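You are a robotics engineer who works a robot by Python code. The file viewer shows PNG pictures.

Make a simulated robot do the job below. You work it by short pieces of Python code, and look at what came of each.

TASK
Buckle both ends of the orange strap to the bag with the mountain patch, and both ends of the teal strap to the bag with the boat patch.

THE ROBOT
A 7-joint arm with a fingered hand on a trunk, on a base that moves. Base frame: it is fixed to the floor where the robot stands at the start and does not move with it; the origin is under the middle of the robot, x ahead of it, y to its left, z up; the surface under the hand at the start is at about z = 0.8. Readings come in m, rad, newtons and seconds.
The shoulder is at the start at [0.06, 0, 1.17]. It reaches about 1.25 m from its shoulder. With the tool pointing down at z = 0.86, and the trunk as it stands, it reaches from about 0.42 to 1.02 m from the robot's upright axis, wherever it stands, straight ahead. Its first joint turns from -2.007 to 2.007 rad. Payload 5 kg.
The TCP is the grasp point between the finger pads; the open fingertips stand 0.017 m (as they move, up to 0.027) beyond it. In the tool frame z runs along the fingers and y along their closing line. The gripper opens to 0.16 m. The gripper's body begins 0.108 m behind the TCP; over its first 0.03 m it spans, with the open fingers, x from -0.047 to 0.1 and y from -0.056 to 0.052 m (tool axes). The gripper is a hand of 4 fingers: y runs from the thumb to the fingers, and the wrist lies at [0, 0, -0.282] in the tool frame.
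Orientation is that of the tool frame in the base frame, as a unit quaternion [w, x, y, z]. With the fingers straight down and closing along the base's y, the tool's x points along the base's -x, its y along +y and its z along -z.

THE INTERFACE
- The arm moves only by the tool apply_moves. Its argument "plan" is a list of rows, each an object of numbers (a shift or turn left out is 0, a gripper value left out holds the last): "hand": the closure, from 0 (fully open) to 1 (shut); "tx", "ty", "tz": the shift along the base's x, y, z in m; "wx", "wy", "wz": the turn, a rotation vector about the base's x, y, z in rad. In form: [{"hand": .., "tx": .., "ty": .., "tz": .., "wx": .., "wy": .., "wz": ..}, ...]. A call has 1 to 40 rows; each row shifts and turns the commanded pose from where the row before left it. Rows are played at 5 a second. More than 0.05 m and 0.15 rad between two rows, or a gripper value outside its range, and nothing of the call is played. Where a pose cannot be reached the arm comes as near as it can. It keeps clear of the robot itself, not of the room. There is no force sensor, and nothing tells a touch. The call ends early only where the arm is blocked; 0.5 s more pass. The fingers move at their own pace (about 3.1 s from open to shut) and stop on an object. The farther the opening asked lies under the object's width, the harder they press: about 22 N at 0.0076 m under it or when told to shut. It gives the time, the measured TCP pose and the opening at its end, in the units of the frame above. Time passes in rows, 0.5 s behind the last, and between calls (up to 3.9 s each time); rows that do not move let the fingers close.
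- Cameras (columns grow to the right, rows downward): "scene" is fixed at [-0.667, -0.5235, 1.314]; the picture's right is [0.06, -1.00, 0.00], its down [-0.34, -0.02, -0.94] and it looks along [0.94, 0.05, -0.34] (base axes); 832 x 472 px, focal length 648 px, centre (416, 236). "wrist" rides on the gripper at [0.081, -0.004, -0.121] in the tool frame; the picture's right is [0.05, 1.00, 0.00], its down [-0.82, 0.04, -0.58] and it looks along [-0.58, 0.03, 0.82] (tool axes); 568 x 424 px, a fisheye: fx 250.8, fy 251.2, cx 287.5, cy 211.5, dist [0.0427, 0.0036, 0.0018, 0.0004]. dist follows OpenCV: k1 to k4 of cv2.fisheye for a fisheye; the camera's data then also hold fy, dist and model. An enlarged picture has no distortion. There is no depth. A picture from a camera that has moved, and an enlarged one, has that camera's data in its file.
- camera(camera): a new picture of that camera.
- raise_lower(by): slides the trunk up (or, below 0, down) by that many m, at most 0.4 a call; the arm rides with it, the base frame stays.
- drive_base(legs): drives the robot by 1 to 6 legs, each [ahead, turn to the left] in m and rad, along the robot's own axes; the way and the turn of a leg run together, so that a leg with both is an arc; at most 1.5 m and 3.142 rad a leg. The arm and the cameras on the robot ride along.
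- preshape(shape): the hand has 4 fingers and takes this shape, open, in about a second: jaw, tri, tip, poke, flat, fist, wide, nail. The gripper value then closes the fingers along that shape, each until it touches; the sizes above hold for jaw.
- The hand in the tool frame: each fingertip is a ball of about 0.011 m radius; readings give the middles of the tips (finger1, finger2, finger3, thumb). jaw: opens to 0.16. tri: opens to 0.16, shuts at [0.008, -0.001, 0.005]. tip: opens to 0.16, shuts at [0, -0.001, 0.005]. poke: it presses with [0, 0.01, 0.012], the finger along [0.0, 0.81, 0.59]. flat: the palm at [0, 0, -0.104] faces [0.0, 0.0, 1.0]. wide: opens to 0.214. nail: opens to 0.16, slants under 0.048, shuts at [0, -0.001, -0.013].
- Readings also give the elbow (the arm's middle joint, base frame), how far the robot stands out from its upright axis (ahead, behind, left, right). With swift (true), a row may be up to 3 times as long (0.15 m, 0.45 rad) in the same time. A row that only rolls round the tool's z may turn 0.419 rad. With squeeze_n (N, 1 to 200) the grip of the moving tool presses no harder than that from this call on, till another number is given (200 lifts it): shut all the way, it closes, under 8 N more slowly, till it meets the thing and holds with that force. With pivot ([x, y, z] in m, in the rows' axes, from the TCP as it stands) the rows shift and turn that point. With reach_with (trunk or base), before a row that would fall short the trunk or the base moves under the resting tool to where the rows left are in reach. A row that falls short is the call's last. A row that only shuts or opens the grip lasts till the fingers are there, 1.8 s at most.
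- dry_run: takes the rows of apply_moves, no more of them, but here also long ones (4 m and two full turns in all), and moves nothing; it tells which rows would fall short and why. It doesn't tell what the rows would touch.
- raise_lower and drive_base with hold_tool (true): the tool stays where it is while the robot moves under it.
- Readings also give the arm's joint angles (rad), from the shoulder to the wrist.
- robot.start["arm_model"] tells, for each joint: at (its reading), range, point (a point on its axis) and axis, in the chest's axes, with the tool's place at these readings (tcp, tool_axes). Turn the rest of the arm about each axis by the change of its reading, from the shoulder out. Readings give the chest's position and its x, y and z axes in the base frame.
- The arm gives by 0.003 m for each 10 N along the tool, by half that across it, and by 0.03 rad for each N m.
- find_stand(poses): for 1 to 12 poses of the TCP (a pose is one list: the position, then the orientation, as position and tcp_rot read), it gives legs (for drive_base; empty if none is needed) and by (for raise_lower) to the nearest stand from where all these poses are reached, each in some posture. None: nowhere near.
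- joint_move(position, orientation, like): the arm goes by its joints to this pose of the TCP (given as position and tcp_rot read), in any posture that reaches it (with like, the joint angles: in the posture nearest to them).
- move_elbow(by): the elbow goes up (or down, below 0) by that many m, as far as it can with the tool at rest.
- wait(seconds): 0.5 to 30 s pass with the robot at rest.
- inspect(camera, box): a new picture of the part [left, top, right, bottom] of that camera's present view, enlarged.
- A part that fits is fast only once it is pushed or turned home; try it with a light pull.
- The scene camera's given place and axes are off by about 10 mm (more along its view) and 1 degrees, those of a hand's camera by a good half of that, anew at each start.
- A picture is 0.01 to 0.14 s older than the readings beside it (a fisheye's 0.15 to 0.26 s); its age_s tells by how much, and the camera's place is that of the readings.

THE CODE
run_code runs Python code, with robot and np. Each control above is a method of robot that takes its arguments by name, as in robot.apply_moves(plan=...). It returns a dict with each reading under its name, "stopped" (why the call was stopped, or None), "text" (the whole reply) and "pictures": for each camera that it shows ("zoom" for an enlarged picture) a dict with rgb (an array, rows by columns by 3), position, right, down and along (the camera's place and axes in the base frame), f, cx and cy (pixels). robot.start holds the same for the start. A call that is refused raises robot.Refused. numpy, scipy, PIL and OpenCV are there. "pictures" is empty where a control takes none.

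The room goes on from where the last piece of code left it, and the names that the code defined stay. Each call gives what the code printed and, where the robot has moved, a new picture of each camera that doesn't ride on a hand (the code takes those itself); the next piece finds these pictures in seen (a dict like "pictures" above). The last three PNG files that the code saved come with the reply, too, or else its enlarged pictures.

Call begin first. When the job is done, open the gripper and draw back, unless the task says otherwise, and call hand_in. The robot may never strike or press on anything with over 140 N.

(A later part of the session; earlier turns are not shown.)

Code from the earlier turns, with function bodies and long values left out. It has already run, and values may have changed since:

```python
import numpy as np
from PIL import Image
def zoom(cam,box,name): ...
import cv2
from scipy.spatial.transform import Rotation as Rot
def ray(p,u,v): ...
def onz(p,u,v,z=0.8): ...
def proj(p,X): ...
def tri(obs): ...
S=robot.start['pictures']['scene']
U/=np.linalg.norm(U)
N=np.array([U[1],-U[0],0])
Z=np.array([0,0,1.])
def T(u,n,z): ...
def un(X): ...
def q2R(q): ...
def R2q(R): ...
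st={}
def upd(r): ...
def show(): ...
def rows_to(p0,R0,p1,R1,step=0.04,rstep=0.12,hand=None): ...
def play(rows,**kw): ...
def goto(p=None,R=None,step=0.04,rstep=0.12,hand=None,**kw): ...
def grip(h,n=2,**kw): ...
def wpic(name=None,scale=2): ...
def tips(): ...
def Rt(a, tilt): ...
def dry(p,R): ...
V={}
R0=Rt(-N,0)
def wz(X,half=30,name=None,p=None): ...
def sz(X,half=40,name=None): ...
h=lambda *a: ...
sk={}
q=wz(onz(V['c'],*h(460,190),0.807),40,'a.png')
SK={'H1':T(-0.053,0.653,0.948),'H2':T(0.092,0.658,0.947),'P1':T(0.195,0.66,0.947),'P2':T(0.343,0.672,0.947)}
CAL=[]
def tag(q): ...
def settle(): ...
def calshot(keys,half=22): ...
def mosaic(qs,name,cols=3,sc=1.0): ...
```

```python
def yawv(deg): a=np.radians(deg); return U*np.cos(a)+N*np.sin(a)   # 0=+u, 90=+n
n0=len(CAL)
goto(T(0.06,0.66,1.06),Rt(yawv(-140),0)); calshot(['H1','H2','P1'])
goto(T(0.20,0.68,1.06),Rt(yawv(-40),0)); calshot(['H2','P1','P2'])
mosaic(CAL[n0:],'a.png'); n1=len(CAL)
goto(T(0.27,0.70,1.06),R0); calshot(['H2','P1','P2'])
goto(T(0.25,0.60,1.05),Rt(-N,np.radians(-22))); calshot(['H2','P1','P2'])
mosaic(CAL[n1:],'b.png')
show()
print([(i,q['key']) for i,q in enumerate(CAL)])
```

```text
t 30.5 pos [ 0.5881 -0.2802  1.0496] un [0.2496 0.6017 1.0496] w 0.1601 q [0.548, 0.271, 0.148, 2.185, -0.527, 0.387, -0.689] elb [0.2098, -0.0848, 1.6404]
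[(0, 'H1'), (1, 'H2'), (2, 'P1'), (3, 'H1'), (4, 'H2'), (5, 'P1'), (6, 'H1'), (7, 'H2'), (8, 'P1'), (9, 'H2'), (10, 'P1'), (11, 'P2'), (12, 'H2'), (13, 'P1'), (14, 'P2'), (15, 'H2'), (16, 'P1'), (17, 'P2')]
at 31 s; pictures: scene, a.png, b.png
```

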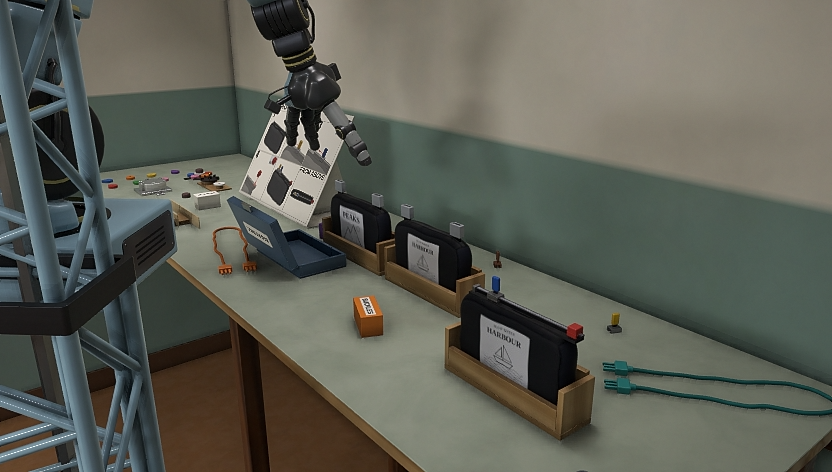

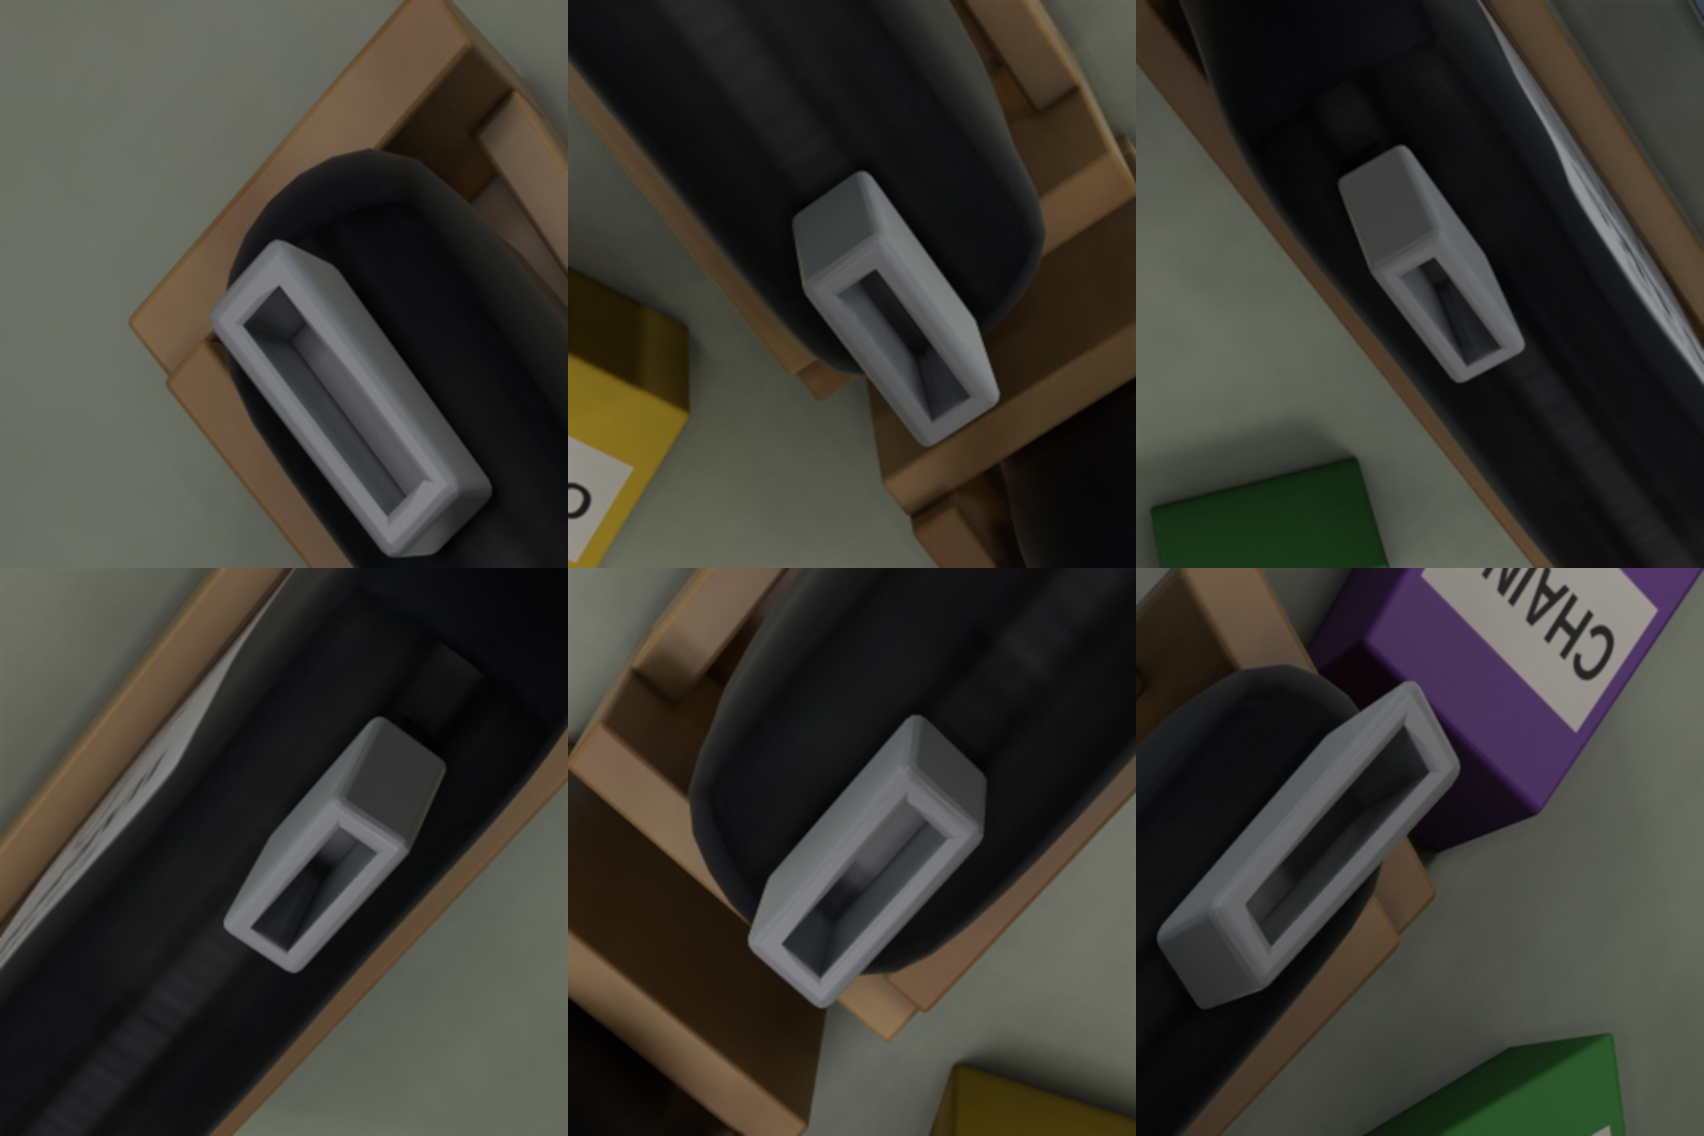

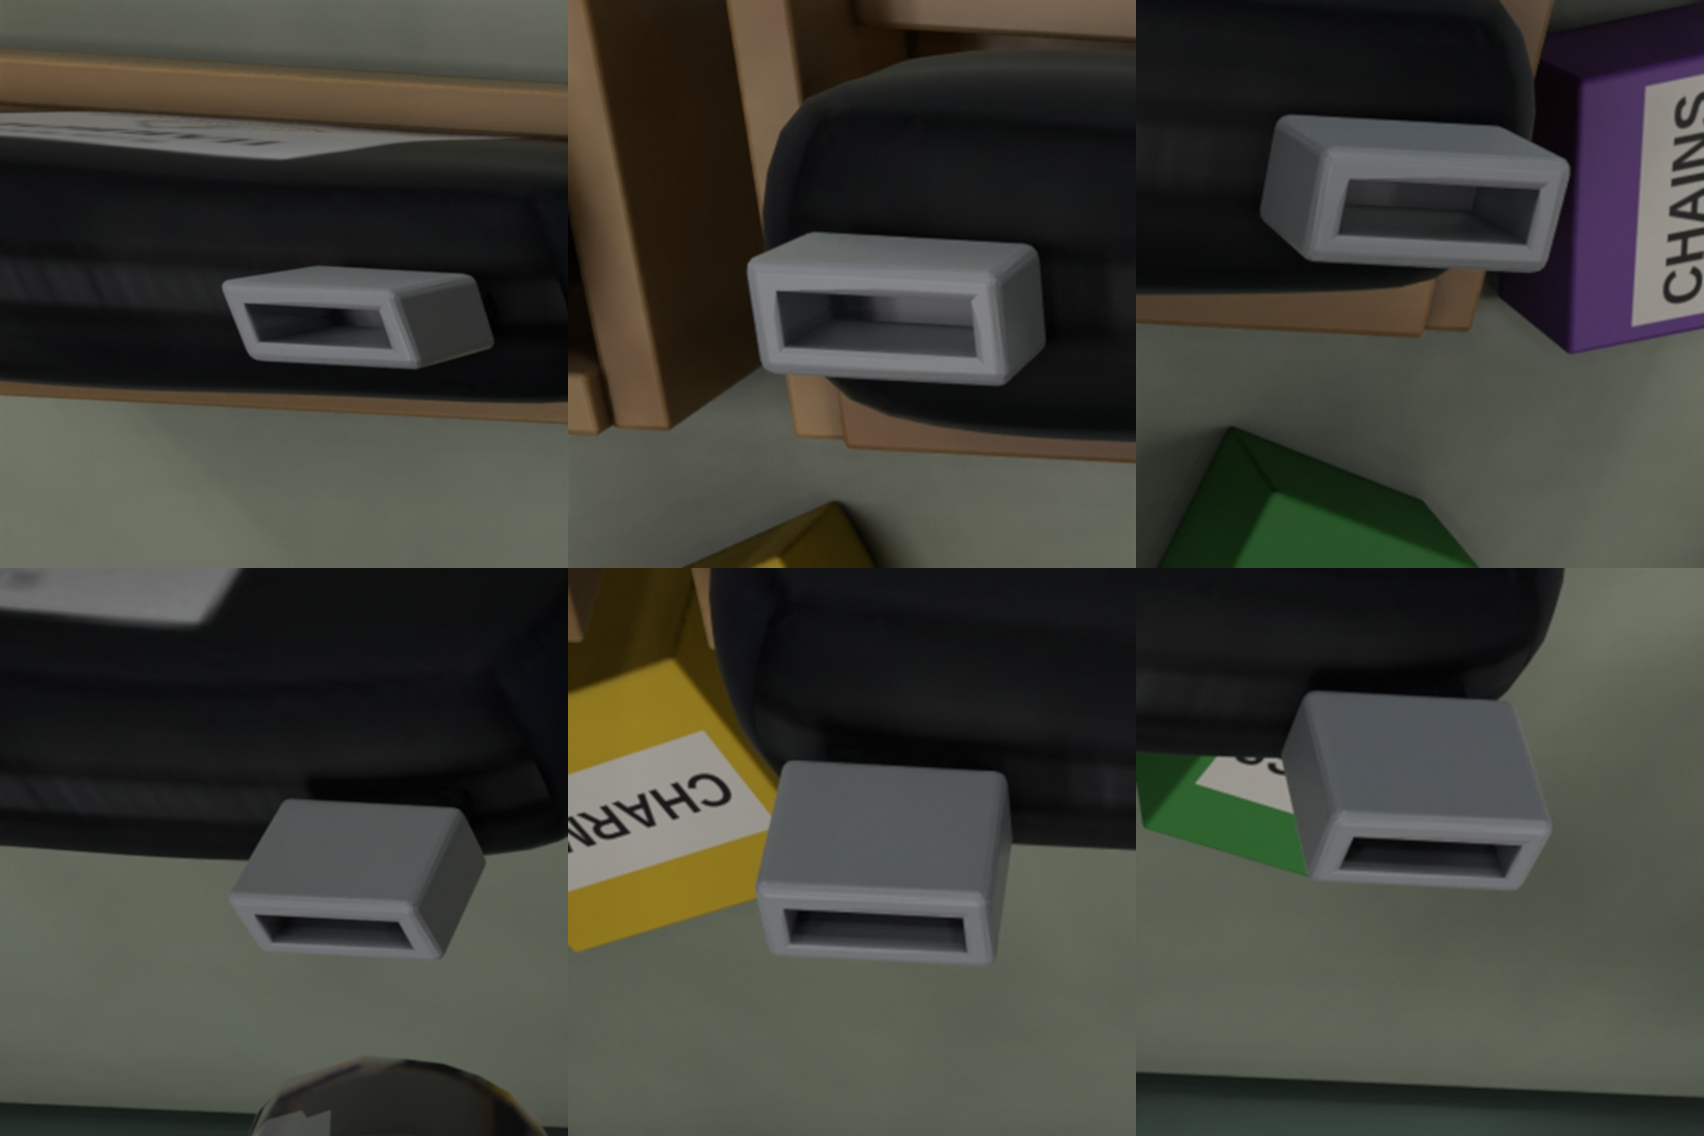

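```python
from scipy.optimize import least_squares
C=[[(260,360),(462,367),(467,431),(268,418)],[(813,316),(1010,326),(995,383),(799,372)],[(1372,298),(1502,304),(1483,343),(1352,336)],
[(280,958),(472,967),(479,997),(291,988)],[(815,926),(993,934),(977,962),(799,954)],[(1364,904),(1491,909),(1469,928),(1343,923)],
[(280,286),(431,481),(388,516),(243,323)],[(876,269),(971,393),(932,421),(838,296)],[(1434,257),(1502,346),(1467,366),(1399,277)],
[(251,928),(341,822),(378,851),(288,952)],[(781,942),(907,798),(947,838),(822,977)],[(1245,906),(1405,722),(1430,767),(1272,952)],
[(244,303),(378,308),(393,349),(259,342)],[(776,291),(973,297),(977,358),(783,346)],[(1349,179),(1540,189),(1527,245),(1337,234)],
[(254,914),(399,921),(414,949),(271,942)],[(784,909),(963,918),(966,952),(790,944)],[(1355,837),(1521,845),(1507,877),(1339,869)]]
for q,c in zip(CAL,C): q['c']=np.array(c,float)%568
for q in CAL[::3]:
    print(q['tR'].T@(q['position']-q['tp']), q['tR'].T@q['along'], q['tR'].T@q['right'])
def corr(q,m,d=None):
    # m: mount corr (t, rotvec in tool frame)
    R=q['tR']; dR=R@Rot.from_rotvec(m[3:6]).as_matrix()@R.T
    o=dict(q); o['position']=q['position']+R@m[:3]
    if d is not None:
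        o['position']=o['position']+d[:3]; dR=Rot.from_rotvec(d[3:]).as_matrix()@dR
    for k in ['right','down','along']: o[k]=dR@q[k]
    return o
keys=['H1','H2','P1','P2']
def slot(c,yaw,W,Tt):
    e=U*np.cos(yaw)+N*np.sin(yaw); f=-U*np.sin(yaw)+N*np.cos(yaw)
    return [c+e*W/2*a+f*Tt/2*b for a,b in[(-1,-1),(1,-1),(1,1),(-1,1)]]
def res(x,pv=True):
    r=[]
    for i,q in enumerate(CAL):
        k=keys.index(q['key']); s=x[8+4*k:12+4*k]; d=x[24+6*(i//3):30+6*(i//3)]
        o=corr(q,x[:6],d if pv else None)
        for X,c in zip(slot(s[:3],s[3],x[6],x[7]),q['c']): r+=list((proj(o,X)-c)/1.5)
    d=x[24:].reshape(-1,6); r+=list((d[:,:3]/0.0004).ravel())+list((d[:,3:]/0.001).ravel())
    r+=list(x[:3]/0.006)+list(x[3:6]/0.012)
    return np.array(r)
x0=np.r_[np.zeros(6),0.024,0.008,np.concatenate([np.r_[SK[k],0] for k in keys]),np.zeros(36)]
for pv in (False,True):
    so=least_squares(res,x0,args=(pv,),x_scale=0.001); x=so.x
    print('rms',np.sqrt(np.mean(so.fun[:144]**2))*1.5,'mount',x[:6],'slot',x[6:8])
    for k in range(4): print(keys[k],un(x[8+4*k:11+4*k]),np.degrees(x[11+4*k]))
print(x[24:].reshape(-1,6)*1000)
cov=np.linalg.inv(so.jac.T@so.jac); print(np.sqrt(np.diag(cov))[:12])
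```

```text
[ 0.0821 -0.0035 -0.1207] [-0.5797  0.0302  0.8143] [0.0525 0.9986 0.0003]
[ 0.0828 -0.0028 -0.1218] [-0.578   0.029   0.8156] [0.0532 0.9986 0.0021]
[ 0.0807 -0.0018 -0.1196] [-0.576   0.0324  0.8168] [ 0.0529  0.9986 -0.0023]
[ 0.0825 -0.0049 -0.121 ] [-0.5772  0.0309  0.816 ] [ 0.0531  0.9986 -0.0003]
[ 0.0811 -0.0028 -0.1214] [-0.5758  0.0294  0.8171] [0.0519 0.9987 0.0006]
[ 0.083  -0.0035 -0.1218] [-0.5785  0.0314  0.8151] [ 0.0514  0.9987 -0.0019]
rms 3.1937482491268208 mount [ 0.0054 -0.0078 -0.0027 -0.0179 -0.0098 -0.0023] slot [0.0206 0.0056]
H1 [-0.0485  0.6559  0.9579] 0.11177242994791102
H2 [0.095  0.6568 0.9577] -0.07624405071396721
P1 [0.195  0.657  0.9581] -0.08919908704651507
P2 [0.338  0.6572 0.9594] -0.4239103793361262
rms 1.3413704829655697 mount [ 0.0033 -0.0067 -0.0034 -0.0147 -0.001  -0.0011] slot [0.0206 0.0056]
H1 [-0.0482  0.656   0.9581] 0.09390378351863193
H2 [0.0952 0.6568 0.958 ] -0.01831149132735887
P1 [0.195  0.6573 0.958 ] -0.0040092584530862455
P2 [0.3385 0.6579 0.9582] -0.4068876663978306
[[-0.0287  0.5338 -0.3287  0.9108 -0.0151  0.1153]
 [ 0.0122 -0.3026 -0.1151 -0.2478  0.206  -0.1927]
 [ 0.1491 -0.2481  0.719  -0.0056 -0.8106  0.2231]
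 [-0.1902 -0.2686 -0.0755 -0.1094  0.0469 -1.1139]
 [ 0.0148 -0.1553 -0.1491 -0.3309  0.2004  0.8454]
 [ 0.0428  0.4408 -0.0507  0.5038  0.058   0.0551]]
[0.0006 0.0006 0.0011 0.0016 0.002  0.0017 0.0001 0.     0.0005 0.0005 0.0009 0.0049]
at 31 s; pictures: none, as the robot has not moved
```

```python
xfit=x.copy()
cp=np.mean([q['tR'].T@(q['position']-q['tp']) for q in CAL[::3]],0)
cR=Rot.from_matrix([q['tR'].T@np.column_stack([q['right'],q['down'],q['along']]) for q in CAL[::3]]).mean().as_matrix()
print(cp,cR)
CAL0=CAL
def viaTCP(q,al=1.0):
    o=dict(q); o['position']=(1-al)*q['position']+al*(q['tp']+q['tR']@cp); Rc=q['tR']@cR
    for i,k in enumerate(['right','down','along']): o[k]=(1-al)*q[k]+al*Rc[:,i]
    return o
for al in (0,0.25,0.5,1):
    CAL=[viaTCP(q,al) for q in CAL0]
    so=least_squares(res,x0,args=(False,),x_scale=0.001); x=so.x
    print(al,'rms',np.sqrt(np.mean(so.fun[:144]**2))*1.5,'mount',x[:6],un(x[8:11]))
CAL=CAL0
for i in range(4):
    settle(); p=wpic(); print(st['p'],st['r']['tcp_rot'],p['position'],p['along'])
```

```text
[ 0.082  -0.0032 -0.121 ] [[ 0.0525 -0.8147 -0.5775]
 [ 0.9986  0.0427  0.0305]
 [-0.0002 -0.5784  0.8158]]
0 rms 3.1937482491268208 mount [ 0.0054 -0.0078 -0.0027 -0.0179 -0.0098 -0.0023] [-0.0485  0.6559  0.9579]
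0.25 rms 2.769319065286526 mount [ 0.0039 -0.0078 -0.0033 -0.0173 -0.0057 -0.0024] [-0.0487  0.6567  0.9584]
0.5 rms 2.485164957226188 mount [ 0.0022 -0.0078 -0.004  -0.0166 -0.0015 -0.0026] [-0.0488  0.6574  0.9589]
1 rms 2.503702729092839 mount [-0.001  -0.0079 -0.0053 -0.0151  0.0069 -0.0029] [-0.0492  0.659   0.9598]
[ 0.5882 -0.2802  1.0496] [0.172, 0.397, 0.898, -0.077] [ 0.5035 -0.192   1.132 ] [ 0.587  -0.6004 -0.543 ]
[ 0.5882 -0.2802  1.0496] [0.172, 0.397, 0.898, -0.077] [ 0.5035 -0.192   1.132 ] [ 0.587  -0.6005 -0.543 ]
[ 0.5882 -0.2802  1.0496] [0.172, 0.397, 0.898, -0.077] [ 0.5035 -0.192   1.132 ] [ 0.587  -0.6005 -0.543 ]
[ 0.5882 -0.2802  1.0496] [0.172, 0.397, 0.898, -0.077] [ 0.5035 -0.192   1.132 ] [ 0.587  -0.6004 -0.5431]
at 33 s; pictures: scene
```

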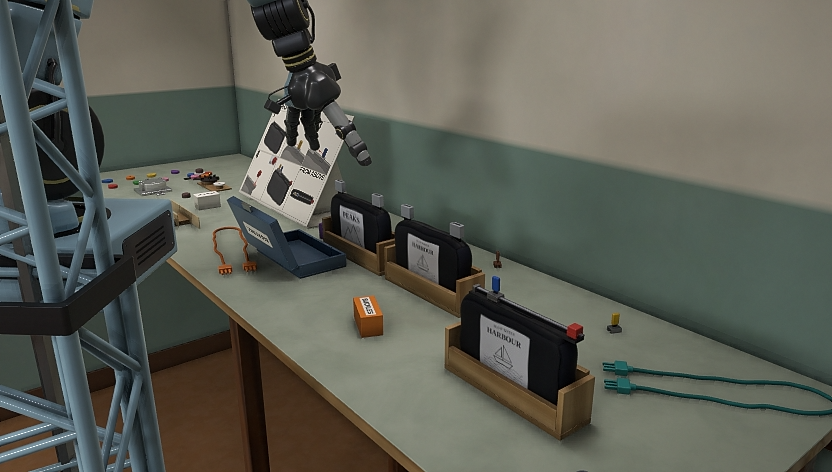

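```python
CAL=[viaTCP(q,0.6) for q in CAL0]
so=least_squares(res,x0,args=(True,),x_scale=0.001); x=so.x; MNT=x[:6].copy()
print('rms',np.sqrt(np.mean(so.fun[:144]**2))*1.5,MNT,x[6:8])
for k in range(4): SK[keys[k]]=x[8+4*k:11+4*k].copy(); print(keys[k],un(SK[keys[k]]),np.degrees(x[11+4*k]))
def cal(q): return corr(viaTCP(q,0.6),MNT)
def wfull(name=None):
    return cal(tag(wpic(name)))
def wzoom(X,half=25,name=None,p=None):
    p=p or wfull()
    q=tag(wz(X,half,name,p=p)); o=cal(q); o['raw']=q; return o
goto(T(0.2,0.62,1.10),R0)
goto(T(-0.36,0.69,1.10),R0)
goto(T(-0.38,0.69,0.96),Rt(yawv(-38),0)); settle()
p=wfull('a.png'); tA=wzoom(T(-0.39,0.683,0.805),42,p=p); sA=wzoom(T(-0.29,0.79,0.81),25,p=p); pA=p
goto(T(-0.39,0.683,0.90),Rt(yawv(-38),np.radians(30))); settle(); show()
p=wfull('b.png'); tB=wzoom(T(-0.39,0.683,0.805),50,p=p); sB=wzoom(T(-0.29,0.79,0.81),25,p=p); pB=p
mosaic([tA,tB,sA,sB],'c.png',cols=2)
```

```text
rms 1.3402029516545821 [ 0.0018 -0.0069 -0.004  -0.0135 -0.0007 -0.0014] [0.0206 0.0056]
H1 [-0.0486  0.6574  0.9592] 0.08653003462385082
H2 [0.0948 0.6582 0.9591] -0.044129149456424856
P1 [0.1944 0.6585 0.9591] -0.034915932764360384
P2 [0.3378 0.6592 0.959 ] -0.42880507533489626
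goto err [-0.0007 -0.0027 -0.002 ] 0.006077425058002651
t 41.9 pos [ 0.1671 -0.7679  0.8992] un [-0.3896  0.6825  0.8992] w 0.1601 q [1.475, 1.197, -0.017, 0.84, 0.148, 1.618, -1.344] elb [0.106, -0.4773, 1.316]
at 42 s; pictures: scene, a.png, b.png, c.png
```

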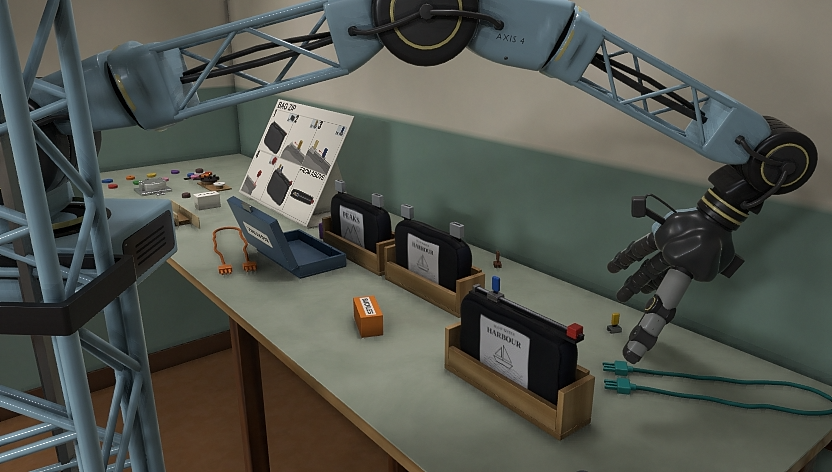

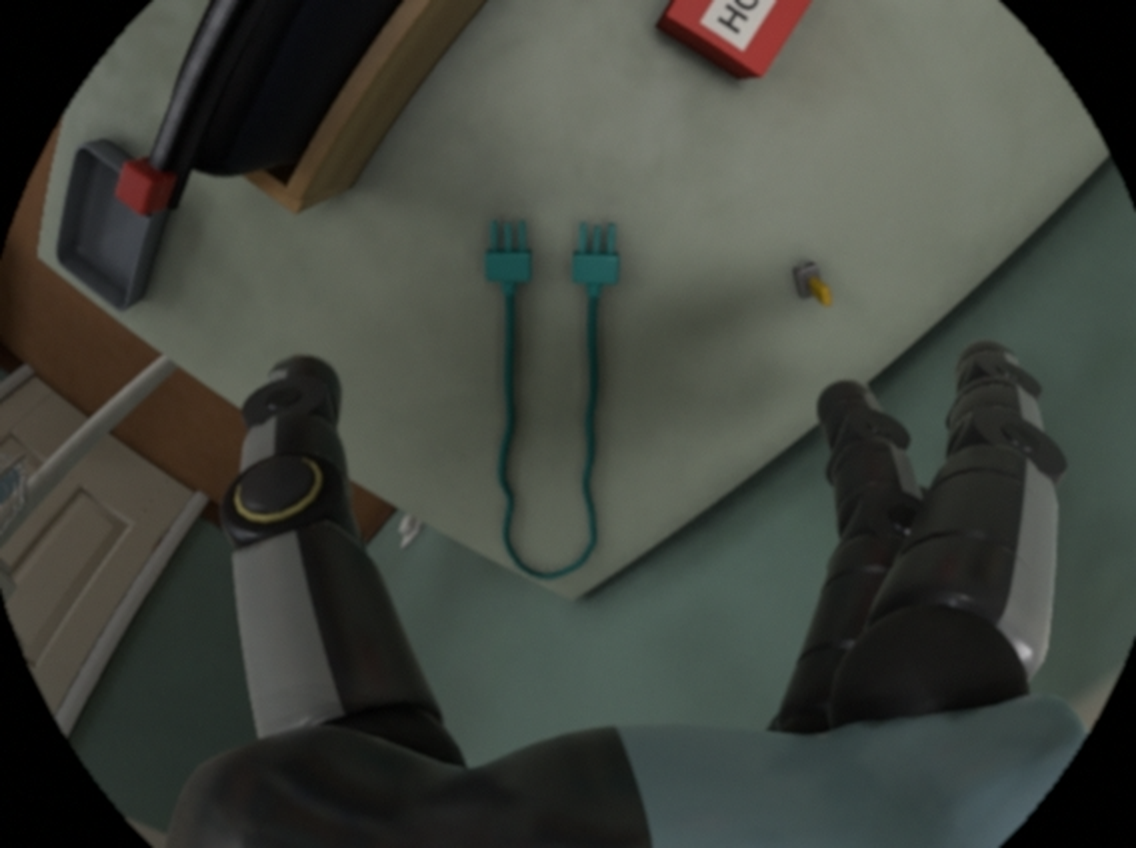

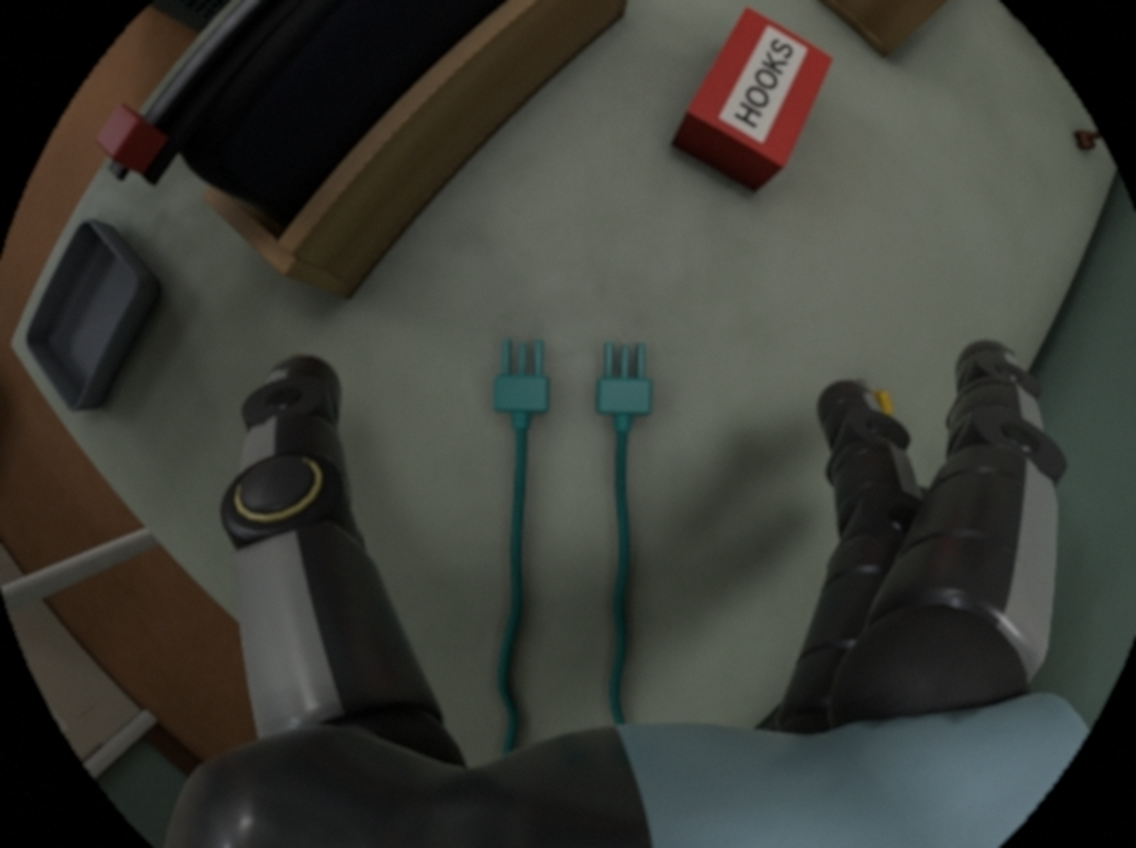

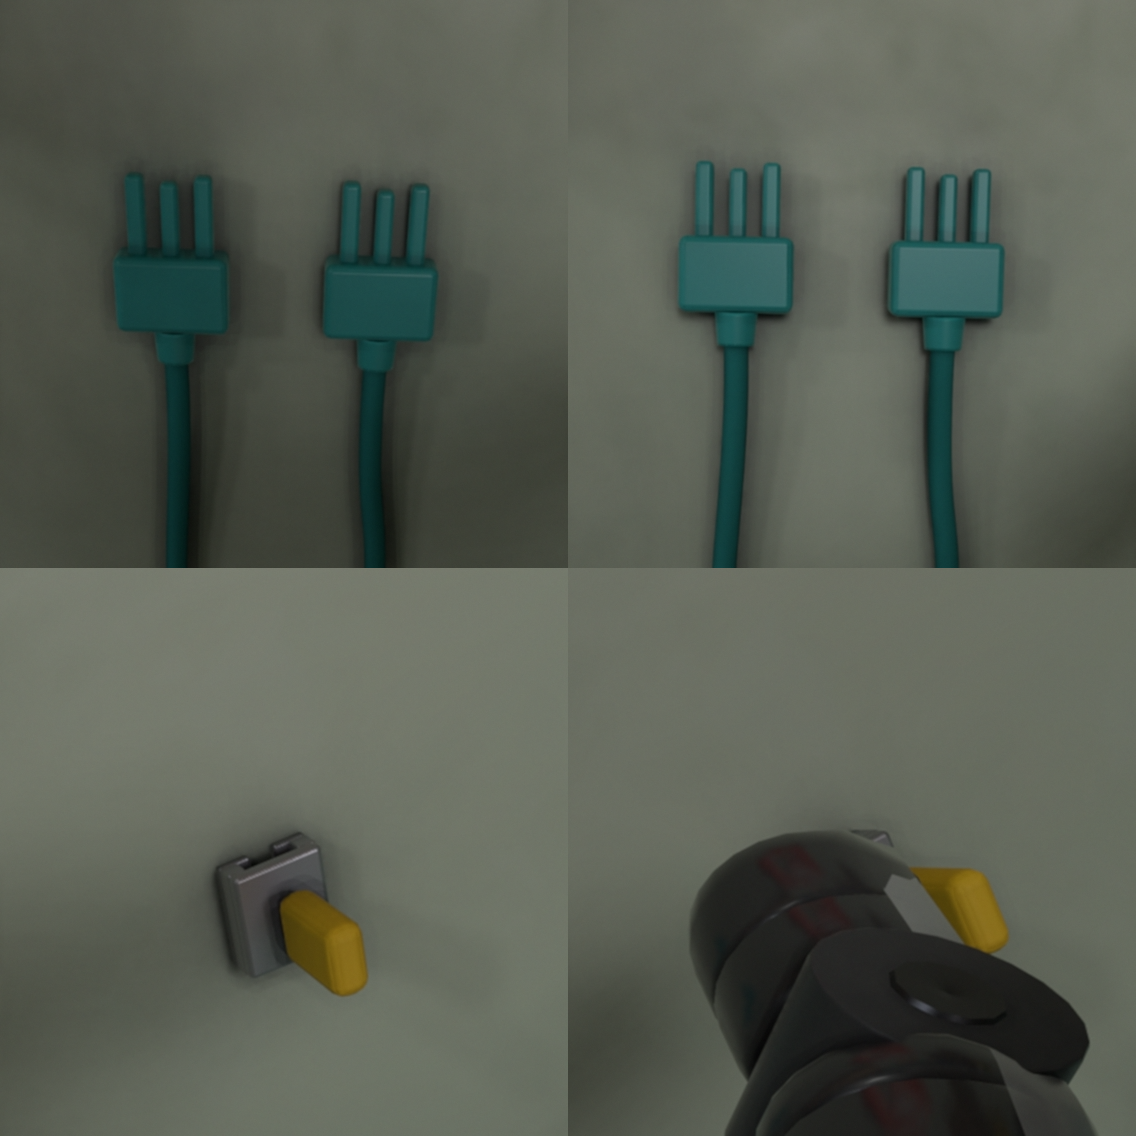

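```python
goto(T(-0.46,0.72,0.93),Rt(yawv(-38),np.radians(50))) if False else None
goto(T(-0.33,0.72,0.98),Rt(yawv(-38),np.radians(0))); settle()
tC=wzoom(T(-0.39,0.683,0.805),34)
goto(T(-0.47,0.70,0.93),Rt(yawv(-38),np.radians(25))); settle()
tD=wzoom(T(-0.39,0.683,0.805),38)
mosaic([tC,tD],'a.png',cols=2)
goto(T(-0.42,0.70,1.05),Rt(yawv(-38),np.radians(15)))
sT=sz(T(-0.39,0.683,0.805),36,'b.png')
sH=sz((SK['H1']+SK['H2'])/2,30); sP=sz((SK['P1']+SK['P2'])/2,30)
mosaic([sH,sP],'c.png',cols=1)
```

```text
goto err [-0.0013  0.0003  0.0029] 0.005838499652415205
at 47 s; pictures: scene, a.png, b.png, c.png
```

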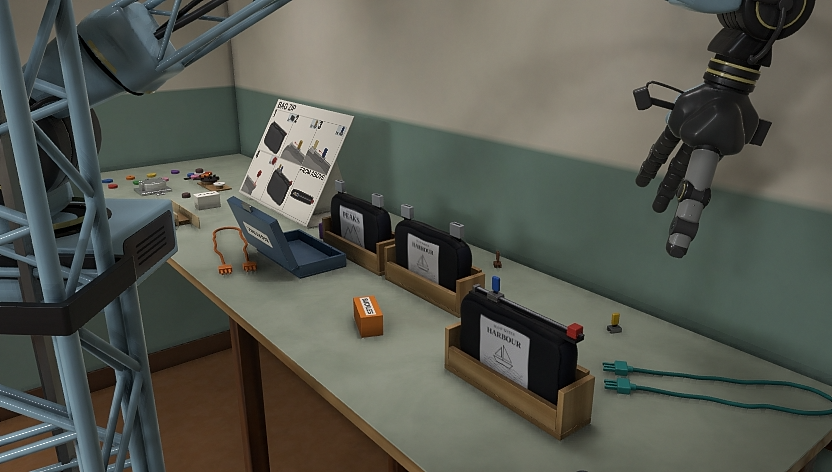

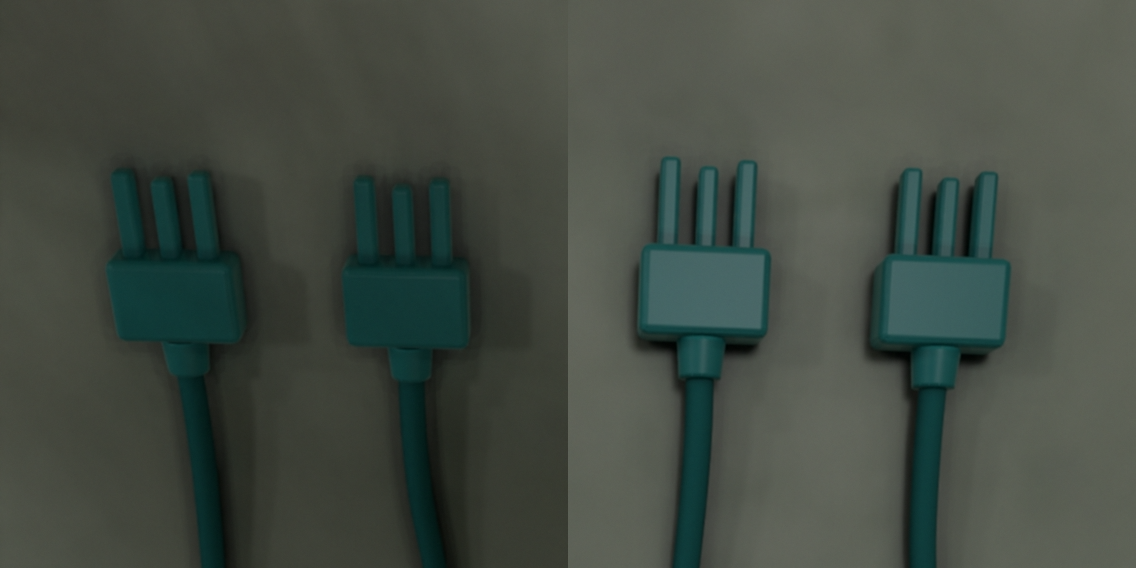

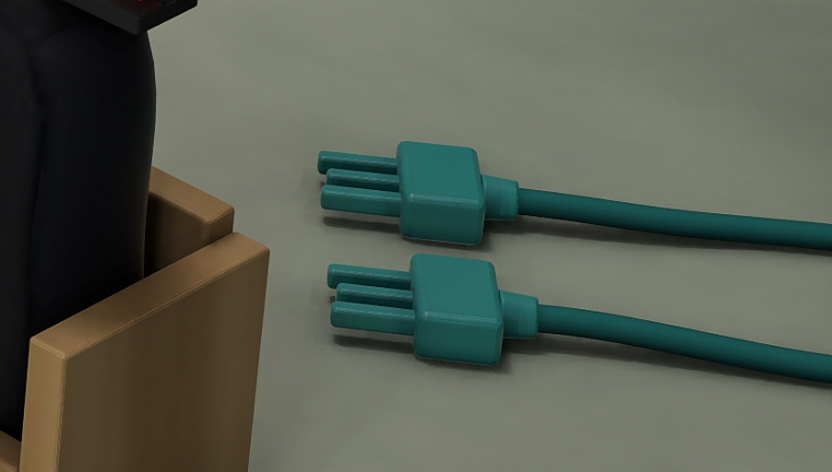

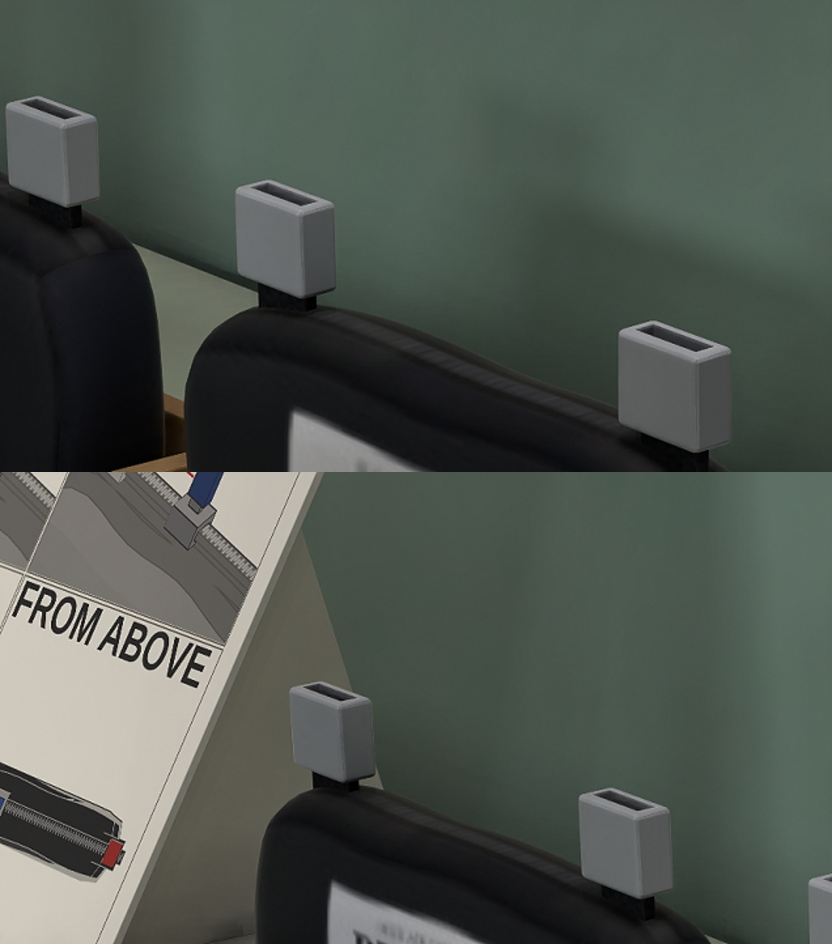

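```python
from scipy.spatial import ConvexHull
from scipy import ndimage as ndi
def projN(p,X):
    X=np.atleast_2d(X)-p['position']; d=X@p['along']
    return np.c_[p['cx']+p['f']*(X@p['right'])/d,p['cy']+p['f']*(X@p['down'])/d],d
SG=np.array([[a,b,c] for a in(-1,1) for b in(-1,1) for c in(-1,1)],float)
def sd_poly(P,poly):
    A=poly; B=np.roll(poly,-1,0); E=B-A
    D=P[:,None,:]-A[None]; t=np.clip((D*E).sum(2)/np.maximum((E*E).sum(1),1e-12),0,1)
    d=np.linalg.norm(D-t[...,None]*E,axis=2).min(1)
    ins=((E[None,:,0]*D[...,1]-E[None,:,1]*D[...,0])>=0).all(1)
    return np.where(ins,-d,d)
def prims_plug(D):
    La,Lw,Lt,r,Po,Pm,pw,pt,off,pr=D
    out=[(SG*(np.array([La,Lw,Lt])-r),r)]
    for o,L in((-off,Po),(0,Pm),(off,Po)):
        out.append((SG*(np.array([L/2+0.002,pw,pt])-pr)+np.array([La+L/2-0.002,o,0]),pr))
    return out
def sd_model(q,P,prims,c,R):
    o=[]
    for V_,r in prims:
        uv,d=projN(q,V_@R.T+c); hl=uv[ConvexHull(uv).vertices]
        o.append(sd_poly(P,hl)-r*q['f']/d.mean())
    return np.min(o,0)
def colmap(q,col):
    I=ndi.gaussian_filter(q['rgb'].astype(float),(0.6,0.6,0)); R_,G_,B_=I[...,0],I[...,1],I[...,2]
    if col=='teal': return (G_+B_)/2-1.12*R_
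    return R_-G_*1.08
def contour(q,col,frac=0.5,minlen=60):
    m=colmap(q,col); hi=np.percentile(m,99); msk=m>hi*0.5
    er=ndi.binary_erosion(msk,iterations=2)
    # local inside / outside levels
    def nb(mask,s=4):
        return ndi.gaussian_filter(m*mask,s)/np.maximum(ndi.gaussian_filter(mask.astype(float),s),1e-6)
    out=~ndi.binary_dilation(msk,iterations=3)
    g=m-(frac*nb(er)+(1-frac)*nb(out))
    cs,_=cv2.findContours(msk.astype(np.uint8),cv2.RETR_EXTERNAL,cv2.CHAIN_APPROX_NONE)
    cs=[c[:,0,:] for c in cs if len(c)>minlen]
    if not cs: return np.zeros((0,2))
    P=np.concatenate(cs).astype(float)[::2]
    gy,gx=np.gradient(ndi.gaussian_filter(m,1.0))
    f=lambda A,P: ndi.map_coordinates(A,[P[:,1],P[:,0]],order=1,mode='nearest')
    for i in range(3):
        G=np.c_[f(gx,P),f(gy,P)]; n2=(G*G).sum(1)+1e-6
        stp=np.clip(-f(g,P)/np.sqrt(n2),-1,1); P=P+G/np.sqrt(n2)[:,None]*stp[:,None]*0.8
    H,W=m.shape; ok=(P[:,0]>2)&(P[:,0]<W-3)&(P[:,1]>2)&(P[:,1]<H-3)
    return P[ok]+0.5
def Rplug(yaw):
    a=yawv(yaw); return np.column_stack([a,np.cross(Z,a),Z])
def overlay(q,items,P=None,sc=1):
    im=q['rgb'].copy(); im=np.clip(im.astype(float)*1.5,0,255).astype(np.uint8)
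    if sc!=1: im=cv2.resize(im,None,fx=sc,fy=sc,interpolation=cv2.INTER_CUBIC)
    for prims,c,R in items:
        for V_,r in prims:
            uv,d=projN(q,V_@R.T+c); rp=r*q['f']/d.mean(); an=np.linspace(0,2*np.pi,24)
            pts=(uv[:,None,:]+rp*np.c_[np.cos(an),np.sin(an)][None]).reshape(-1,2); hl=pts[ConvexHull(pts).vertices]
            cv2.polylines(im,[np.round((hl*sc-0.5)*16).astype(np.int32)],True,(255,255,0),1,cv2.LINE_AA,4)
    if P is not None:
        for u,v in P: im[min(int(v*sc),im.shape[0]-1),min(int(u*sc),im.shape[1]-1)]=(255,0,255)
    return im
views=[tA,tB,tC,tD]
c1,e=tri([(tA,171,296),(tB,736-568,275),(tC,174,302),(tD,705-568,290)]); print(un(c1),e)
c2,e=tri([(tA,380,302),(tB,947-568,280),(tC,407,308),(tD,946-568,298)]); print(un(c2),e)
D0=np.array([0.0088,0.013,0.0055,0.0012,0.018,0.016,0.002,0.0023,0.0078,0.001])
def keepP(q,P,D,poses,tol):
    k=np.zeros(len(P),bool)
    for c,R in poses:
        s=sd_model(q,P,prims_plug(D),c,R)
        # drop the strain relief side
        V_=SG*np.array([0.02,0.006,0.005])+np.array([-D[0]-0.0195,0,0])
        s2=sd_model(q,P,[(V_,0)],c,R)
        k|=(np.abs(s)<tol)&(s2>0)
    return P[k]
PS=[contour(q,'teal') for q in views]
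x=np.r_[D0,c1-0.0055*Z,-38,c2-0.0055*Z,-38,np.zeros(12)]
def res2(x):
    r=[]
    for i,(q,P) in enumerate(zip(views,PK)):
        o=dict(q); o['position']=q['position']+x[18+3*i:21+3*i]
        r.append(np.minimum(*[sd_model(o,P,prims_plug(x[:10]),x[j:j+3],Rplug(x[j+3])) for j in(10,14)]))
    return np.r_[np.concatenate(r)*0.3,x[18:]/0.0005,(x[:10]-D0)/0.001]
for tol in(10,4):
    PK=[keepP(q,P,x[:10],[(x[j:j+3],Rplug(x[j+3])) for j in(10,14)],tol) for q,P in zip(views,PS)]
    so=least_squares(res2,x,x_scale=np.r_[[1e-3]*13,1,[1e-3]*3,1,[1e-3]*12],loss='soft_l1',max_nfev=25); x=so.x
print(x[:10]*1000,un(x[10:13]),x[13],un(x[14:17]),x[17],x[18:]*1000,np.std(so.fun))
DP=x[:10].copy(); t1=x[10:13].copy(); t2=x[14:17].copy(); y1,y2=x[13],x[17]
ims=[]
for i,q in enumerate(views):
    o=dict(q); o['position']=q['position']+x[18+3*i:21+3*i]
    ims.append(overlay(o,[(prims_plug(DP),t1,Rplug(y1)),(prims_plug(DP),t2,Rplug(y2))],PK[i]))
mosaic(ims,'a.png',cols=2)
print('slider',un(tri([(sA,347,965-568),(sB,988-568,928-568)])[0]), un(onz(sA,278,920-568,0.808)))
```

```text
[-0.4063  0.6612  0.8099] [0.0003, 0.0011, 0.001, 0.0005]
[-0.3748  0.6998  0.8102] [0.0004, 0.0009, 0.0012, 0.0002]
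[ 8.5484 13.1737  4.1496  1.5321 17.6742 16.1333  2.0517  2.2955  7.8097  1.554 ] [-0.4063  0.6611  0.8066] -38.49295016780236 [-0.375   0.7     0.8068] -39.236643741594264 [ 0.2516  0.1294 -0.1355 -0.1916 -1.4226  0.2637 -0.4656  0.6311 -0.0853  0.3654 -0.0457 -0.0184] 0.31205402538226445
slider [-0.2913  0.802   0.8331] [-0.2923  0.8018  0.808 ]
at 47 s; pictures: a.png
```

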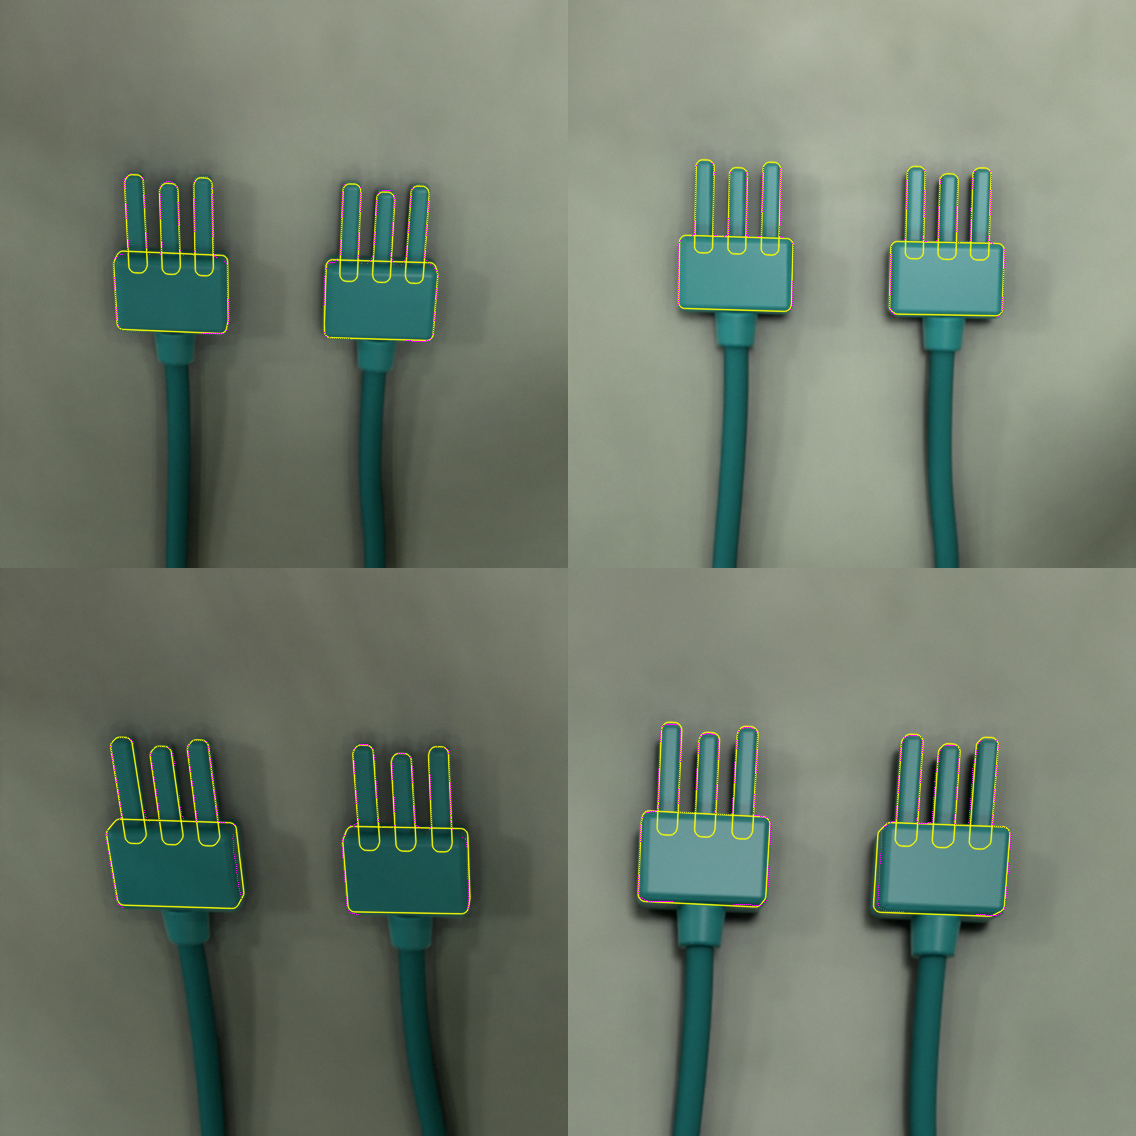

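```python
DP[2]=0.0053; DP[0]=0.0087
goto(T(-0.30,0.70,1.02),Rt(np.array([-1,0,0.]),0) if False else Rt(yawv(-130),0))
grip(0.82); settle(); print(st['r']['gripper_width'],tips().tolist()); show()
def szc(X,half=40,name=None): return sz(X,half,name)
a1=sz(st['p']+Z*0.025,45); w1=wzoom(st['p'],60); tp1=tips()
upd(robot.preshape(shape='nail')); grip(0.76); settle(); print(st['r']['gripper_width'],tips().tolist())
a2=sz(st['p']+Z*0.025,45); w2=wzoom(st['p'],60); tp2=tips()
grip(0.84); settle(); print(st['r']['gripper_width'],tips().tolist())
a3=sz(st['p']+Z*0.025,45); w3=wzoom(st['p'],60); tp3=tips()
mosaic([a1,a2,a3],'a.png',cols=1)
def drawtips(q,tp):
    im=np.clip(q['rgb']*2.0,0,255).astype(np.uint8)
    for t in tp[[1,3]]:
        uv,d=projN(q,q['tp']+q['tR']@t); cv2.circle(im,(int(uv[0,0]),int(uv[0,1])),int(0.011*q['f']/d[0]),(255,255,0),1)
    return im
mosaic([drawtips(w1,tp1),drawtips(w2,tp2),drawtips(w3,tp3)],'b.png',cols=3)
```

```text
goto err [ 0.0015  0.0014 -0.0043] 0.005907784902763124
0.0288 [[0.0297, 0.1258, -0.0148], [-0.0002, 0.0232, 0.006], [-0.0298, 0.1249, -0.0151], [-0.0001, -0.0278, 0.004]]
t 54.2 pos [ 0.2471 -0.7195  1.0161] un [-0.2978  0.7     1.0161] w 0.0288 q [1.506, 0.689, 0.284, 1.522, -0.22, 0.96, -2.59] elb [0.0907, -0.3473, 1.5311]
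0.0391 [[0.0304, 0.1234, -0.0132], [0.0003, 0.0295, -0.0122], [-0.0299, 0.1231, -0.0139], [-0.0002, -0.0323, -0.0146]]
0.0253 [[0.0298, 0.1176, -0.0087], [0.0005, 0.0227, -0.0125], [-0.0293, 0.1174, -0.0086], [0.0002, -0.0259, -0.0138]]
at 61 s; pictures: scene, a.png, b.png
```

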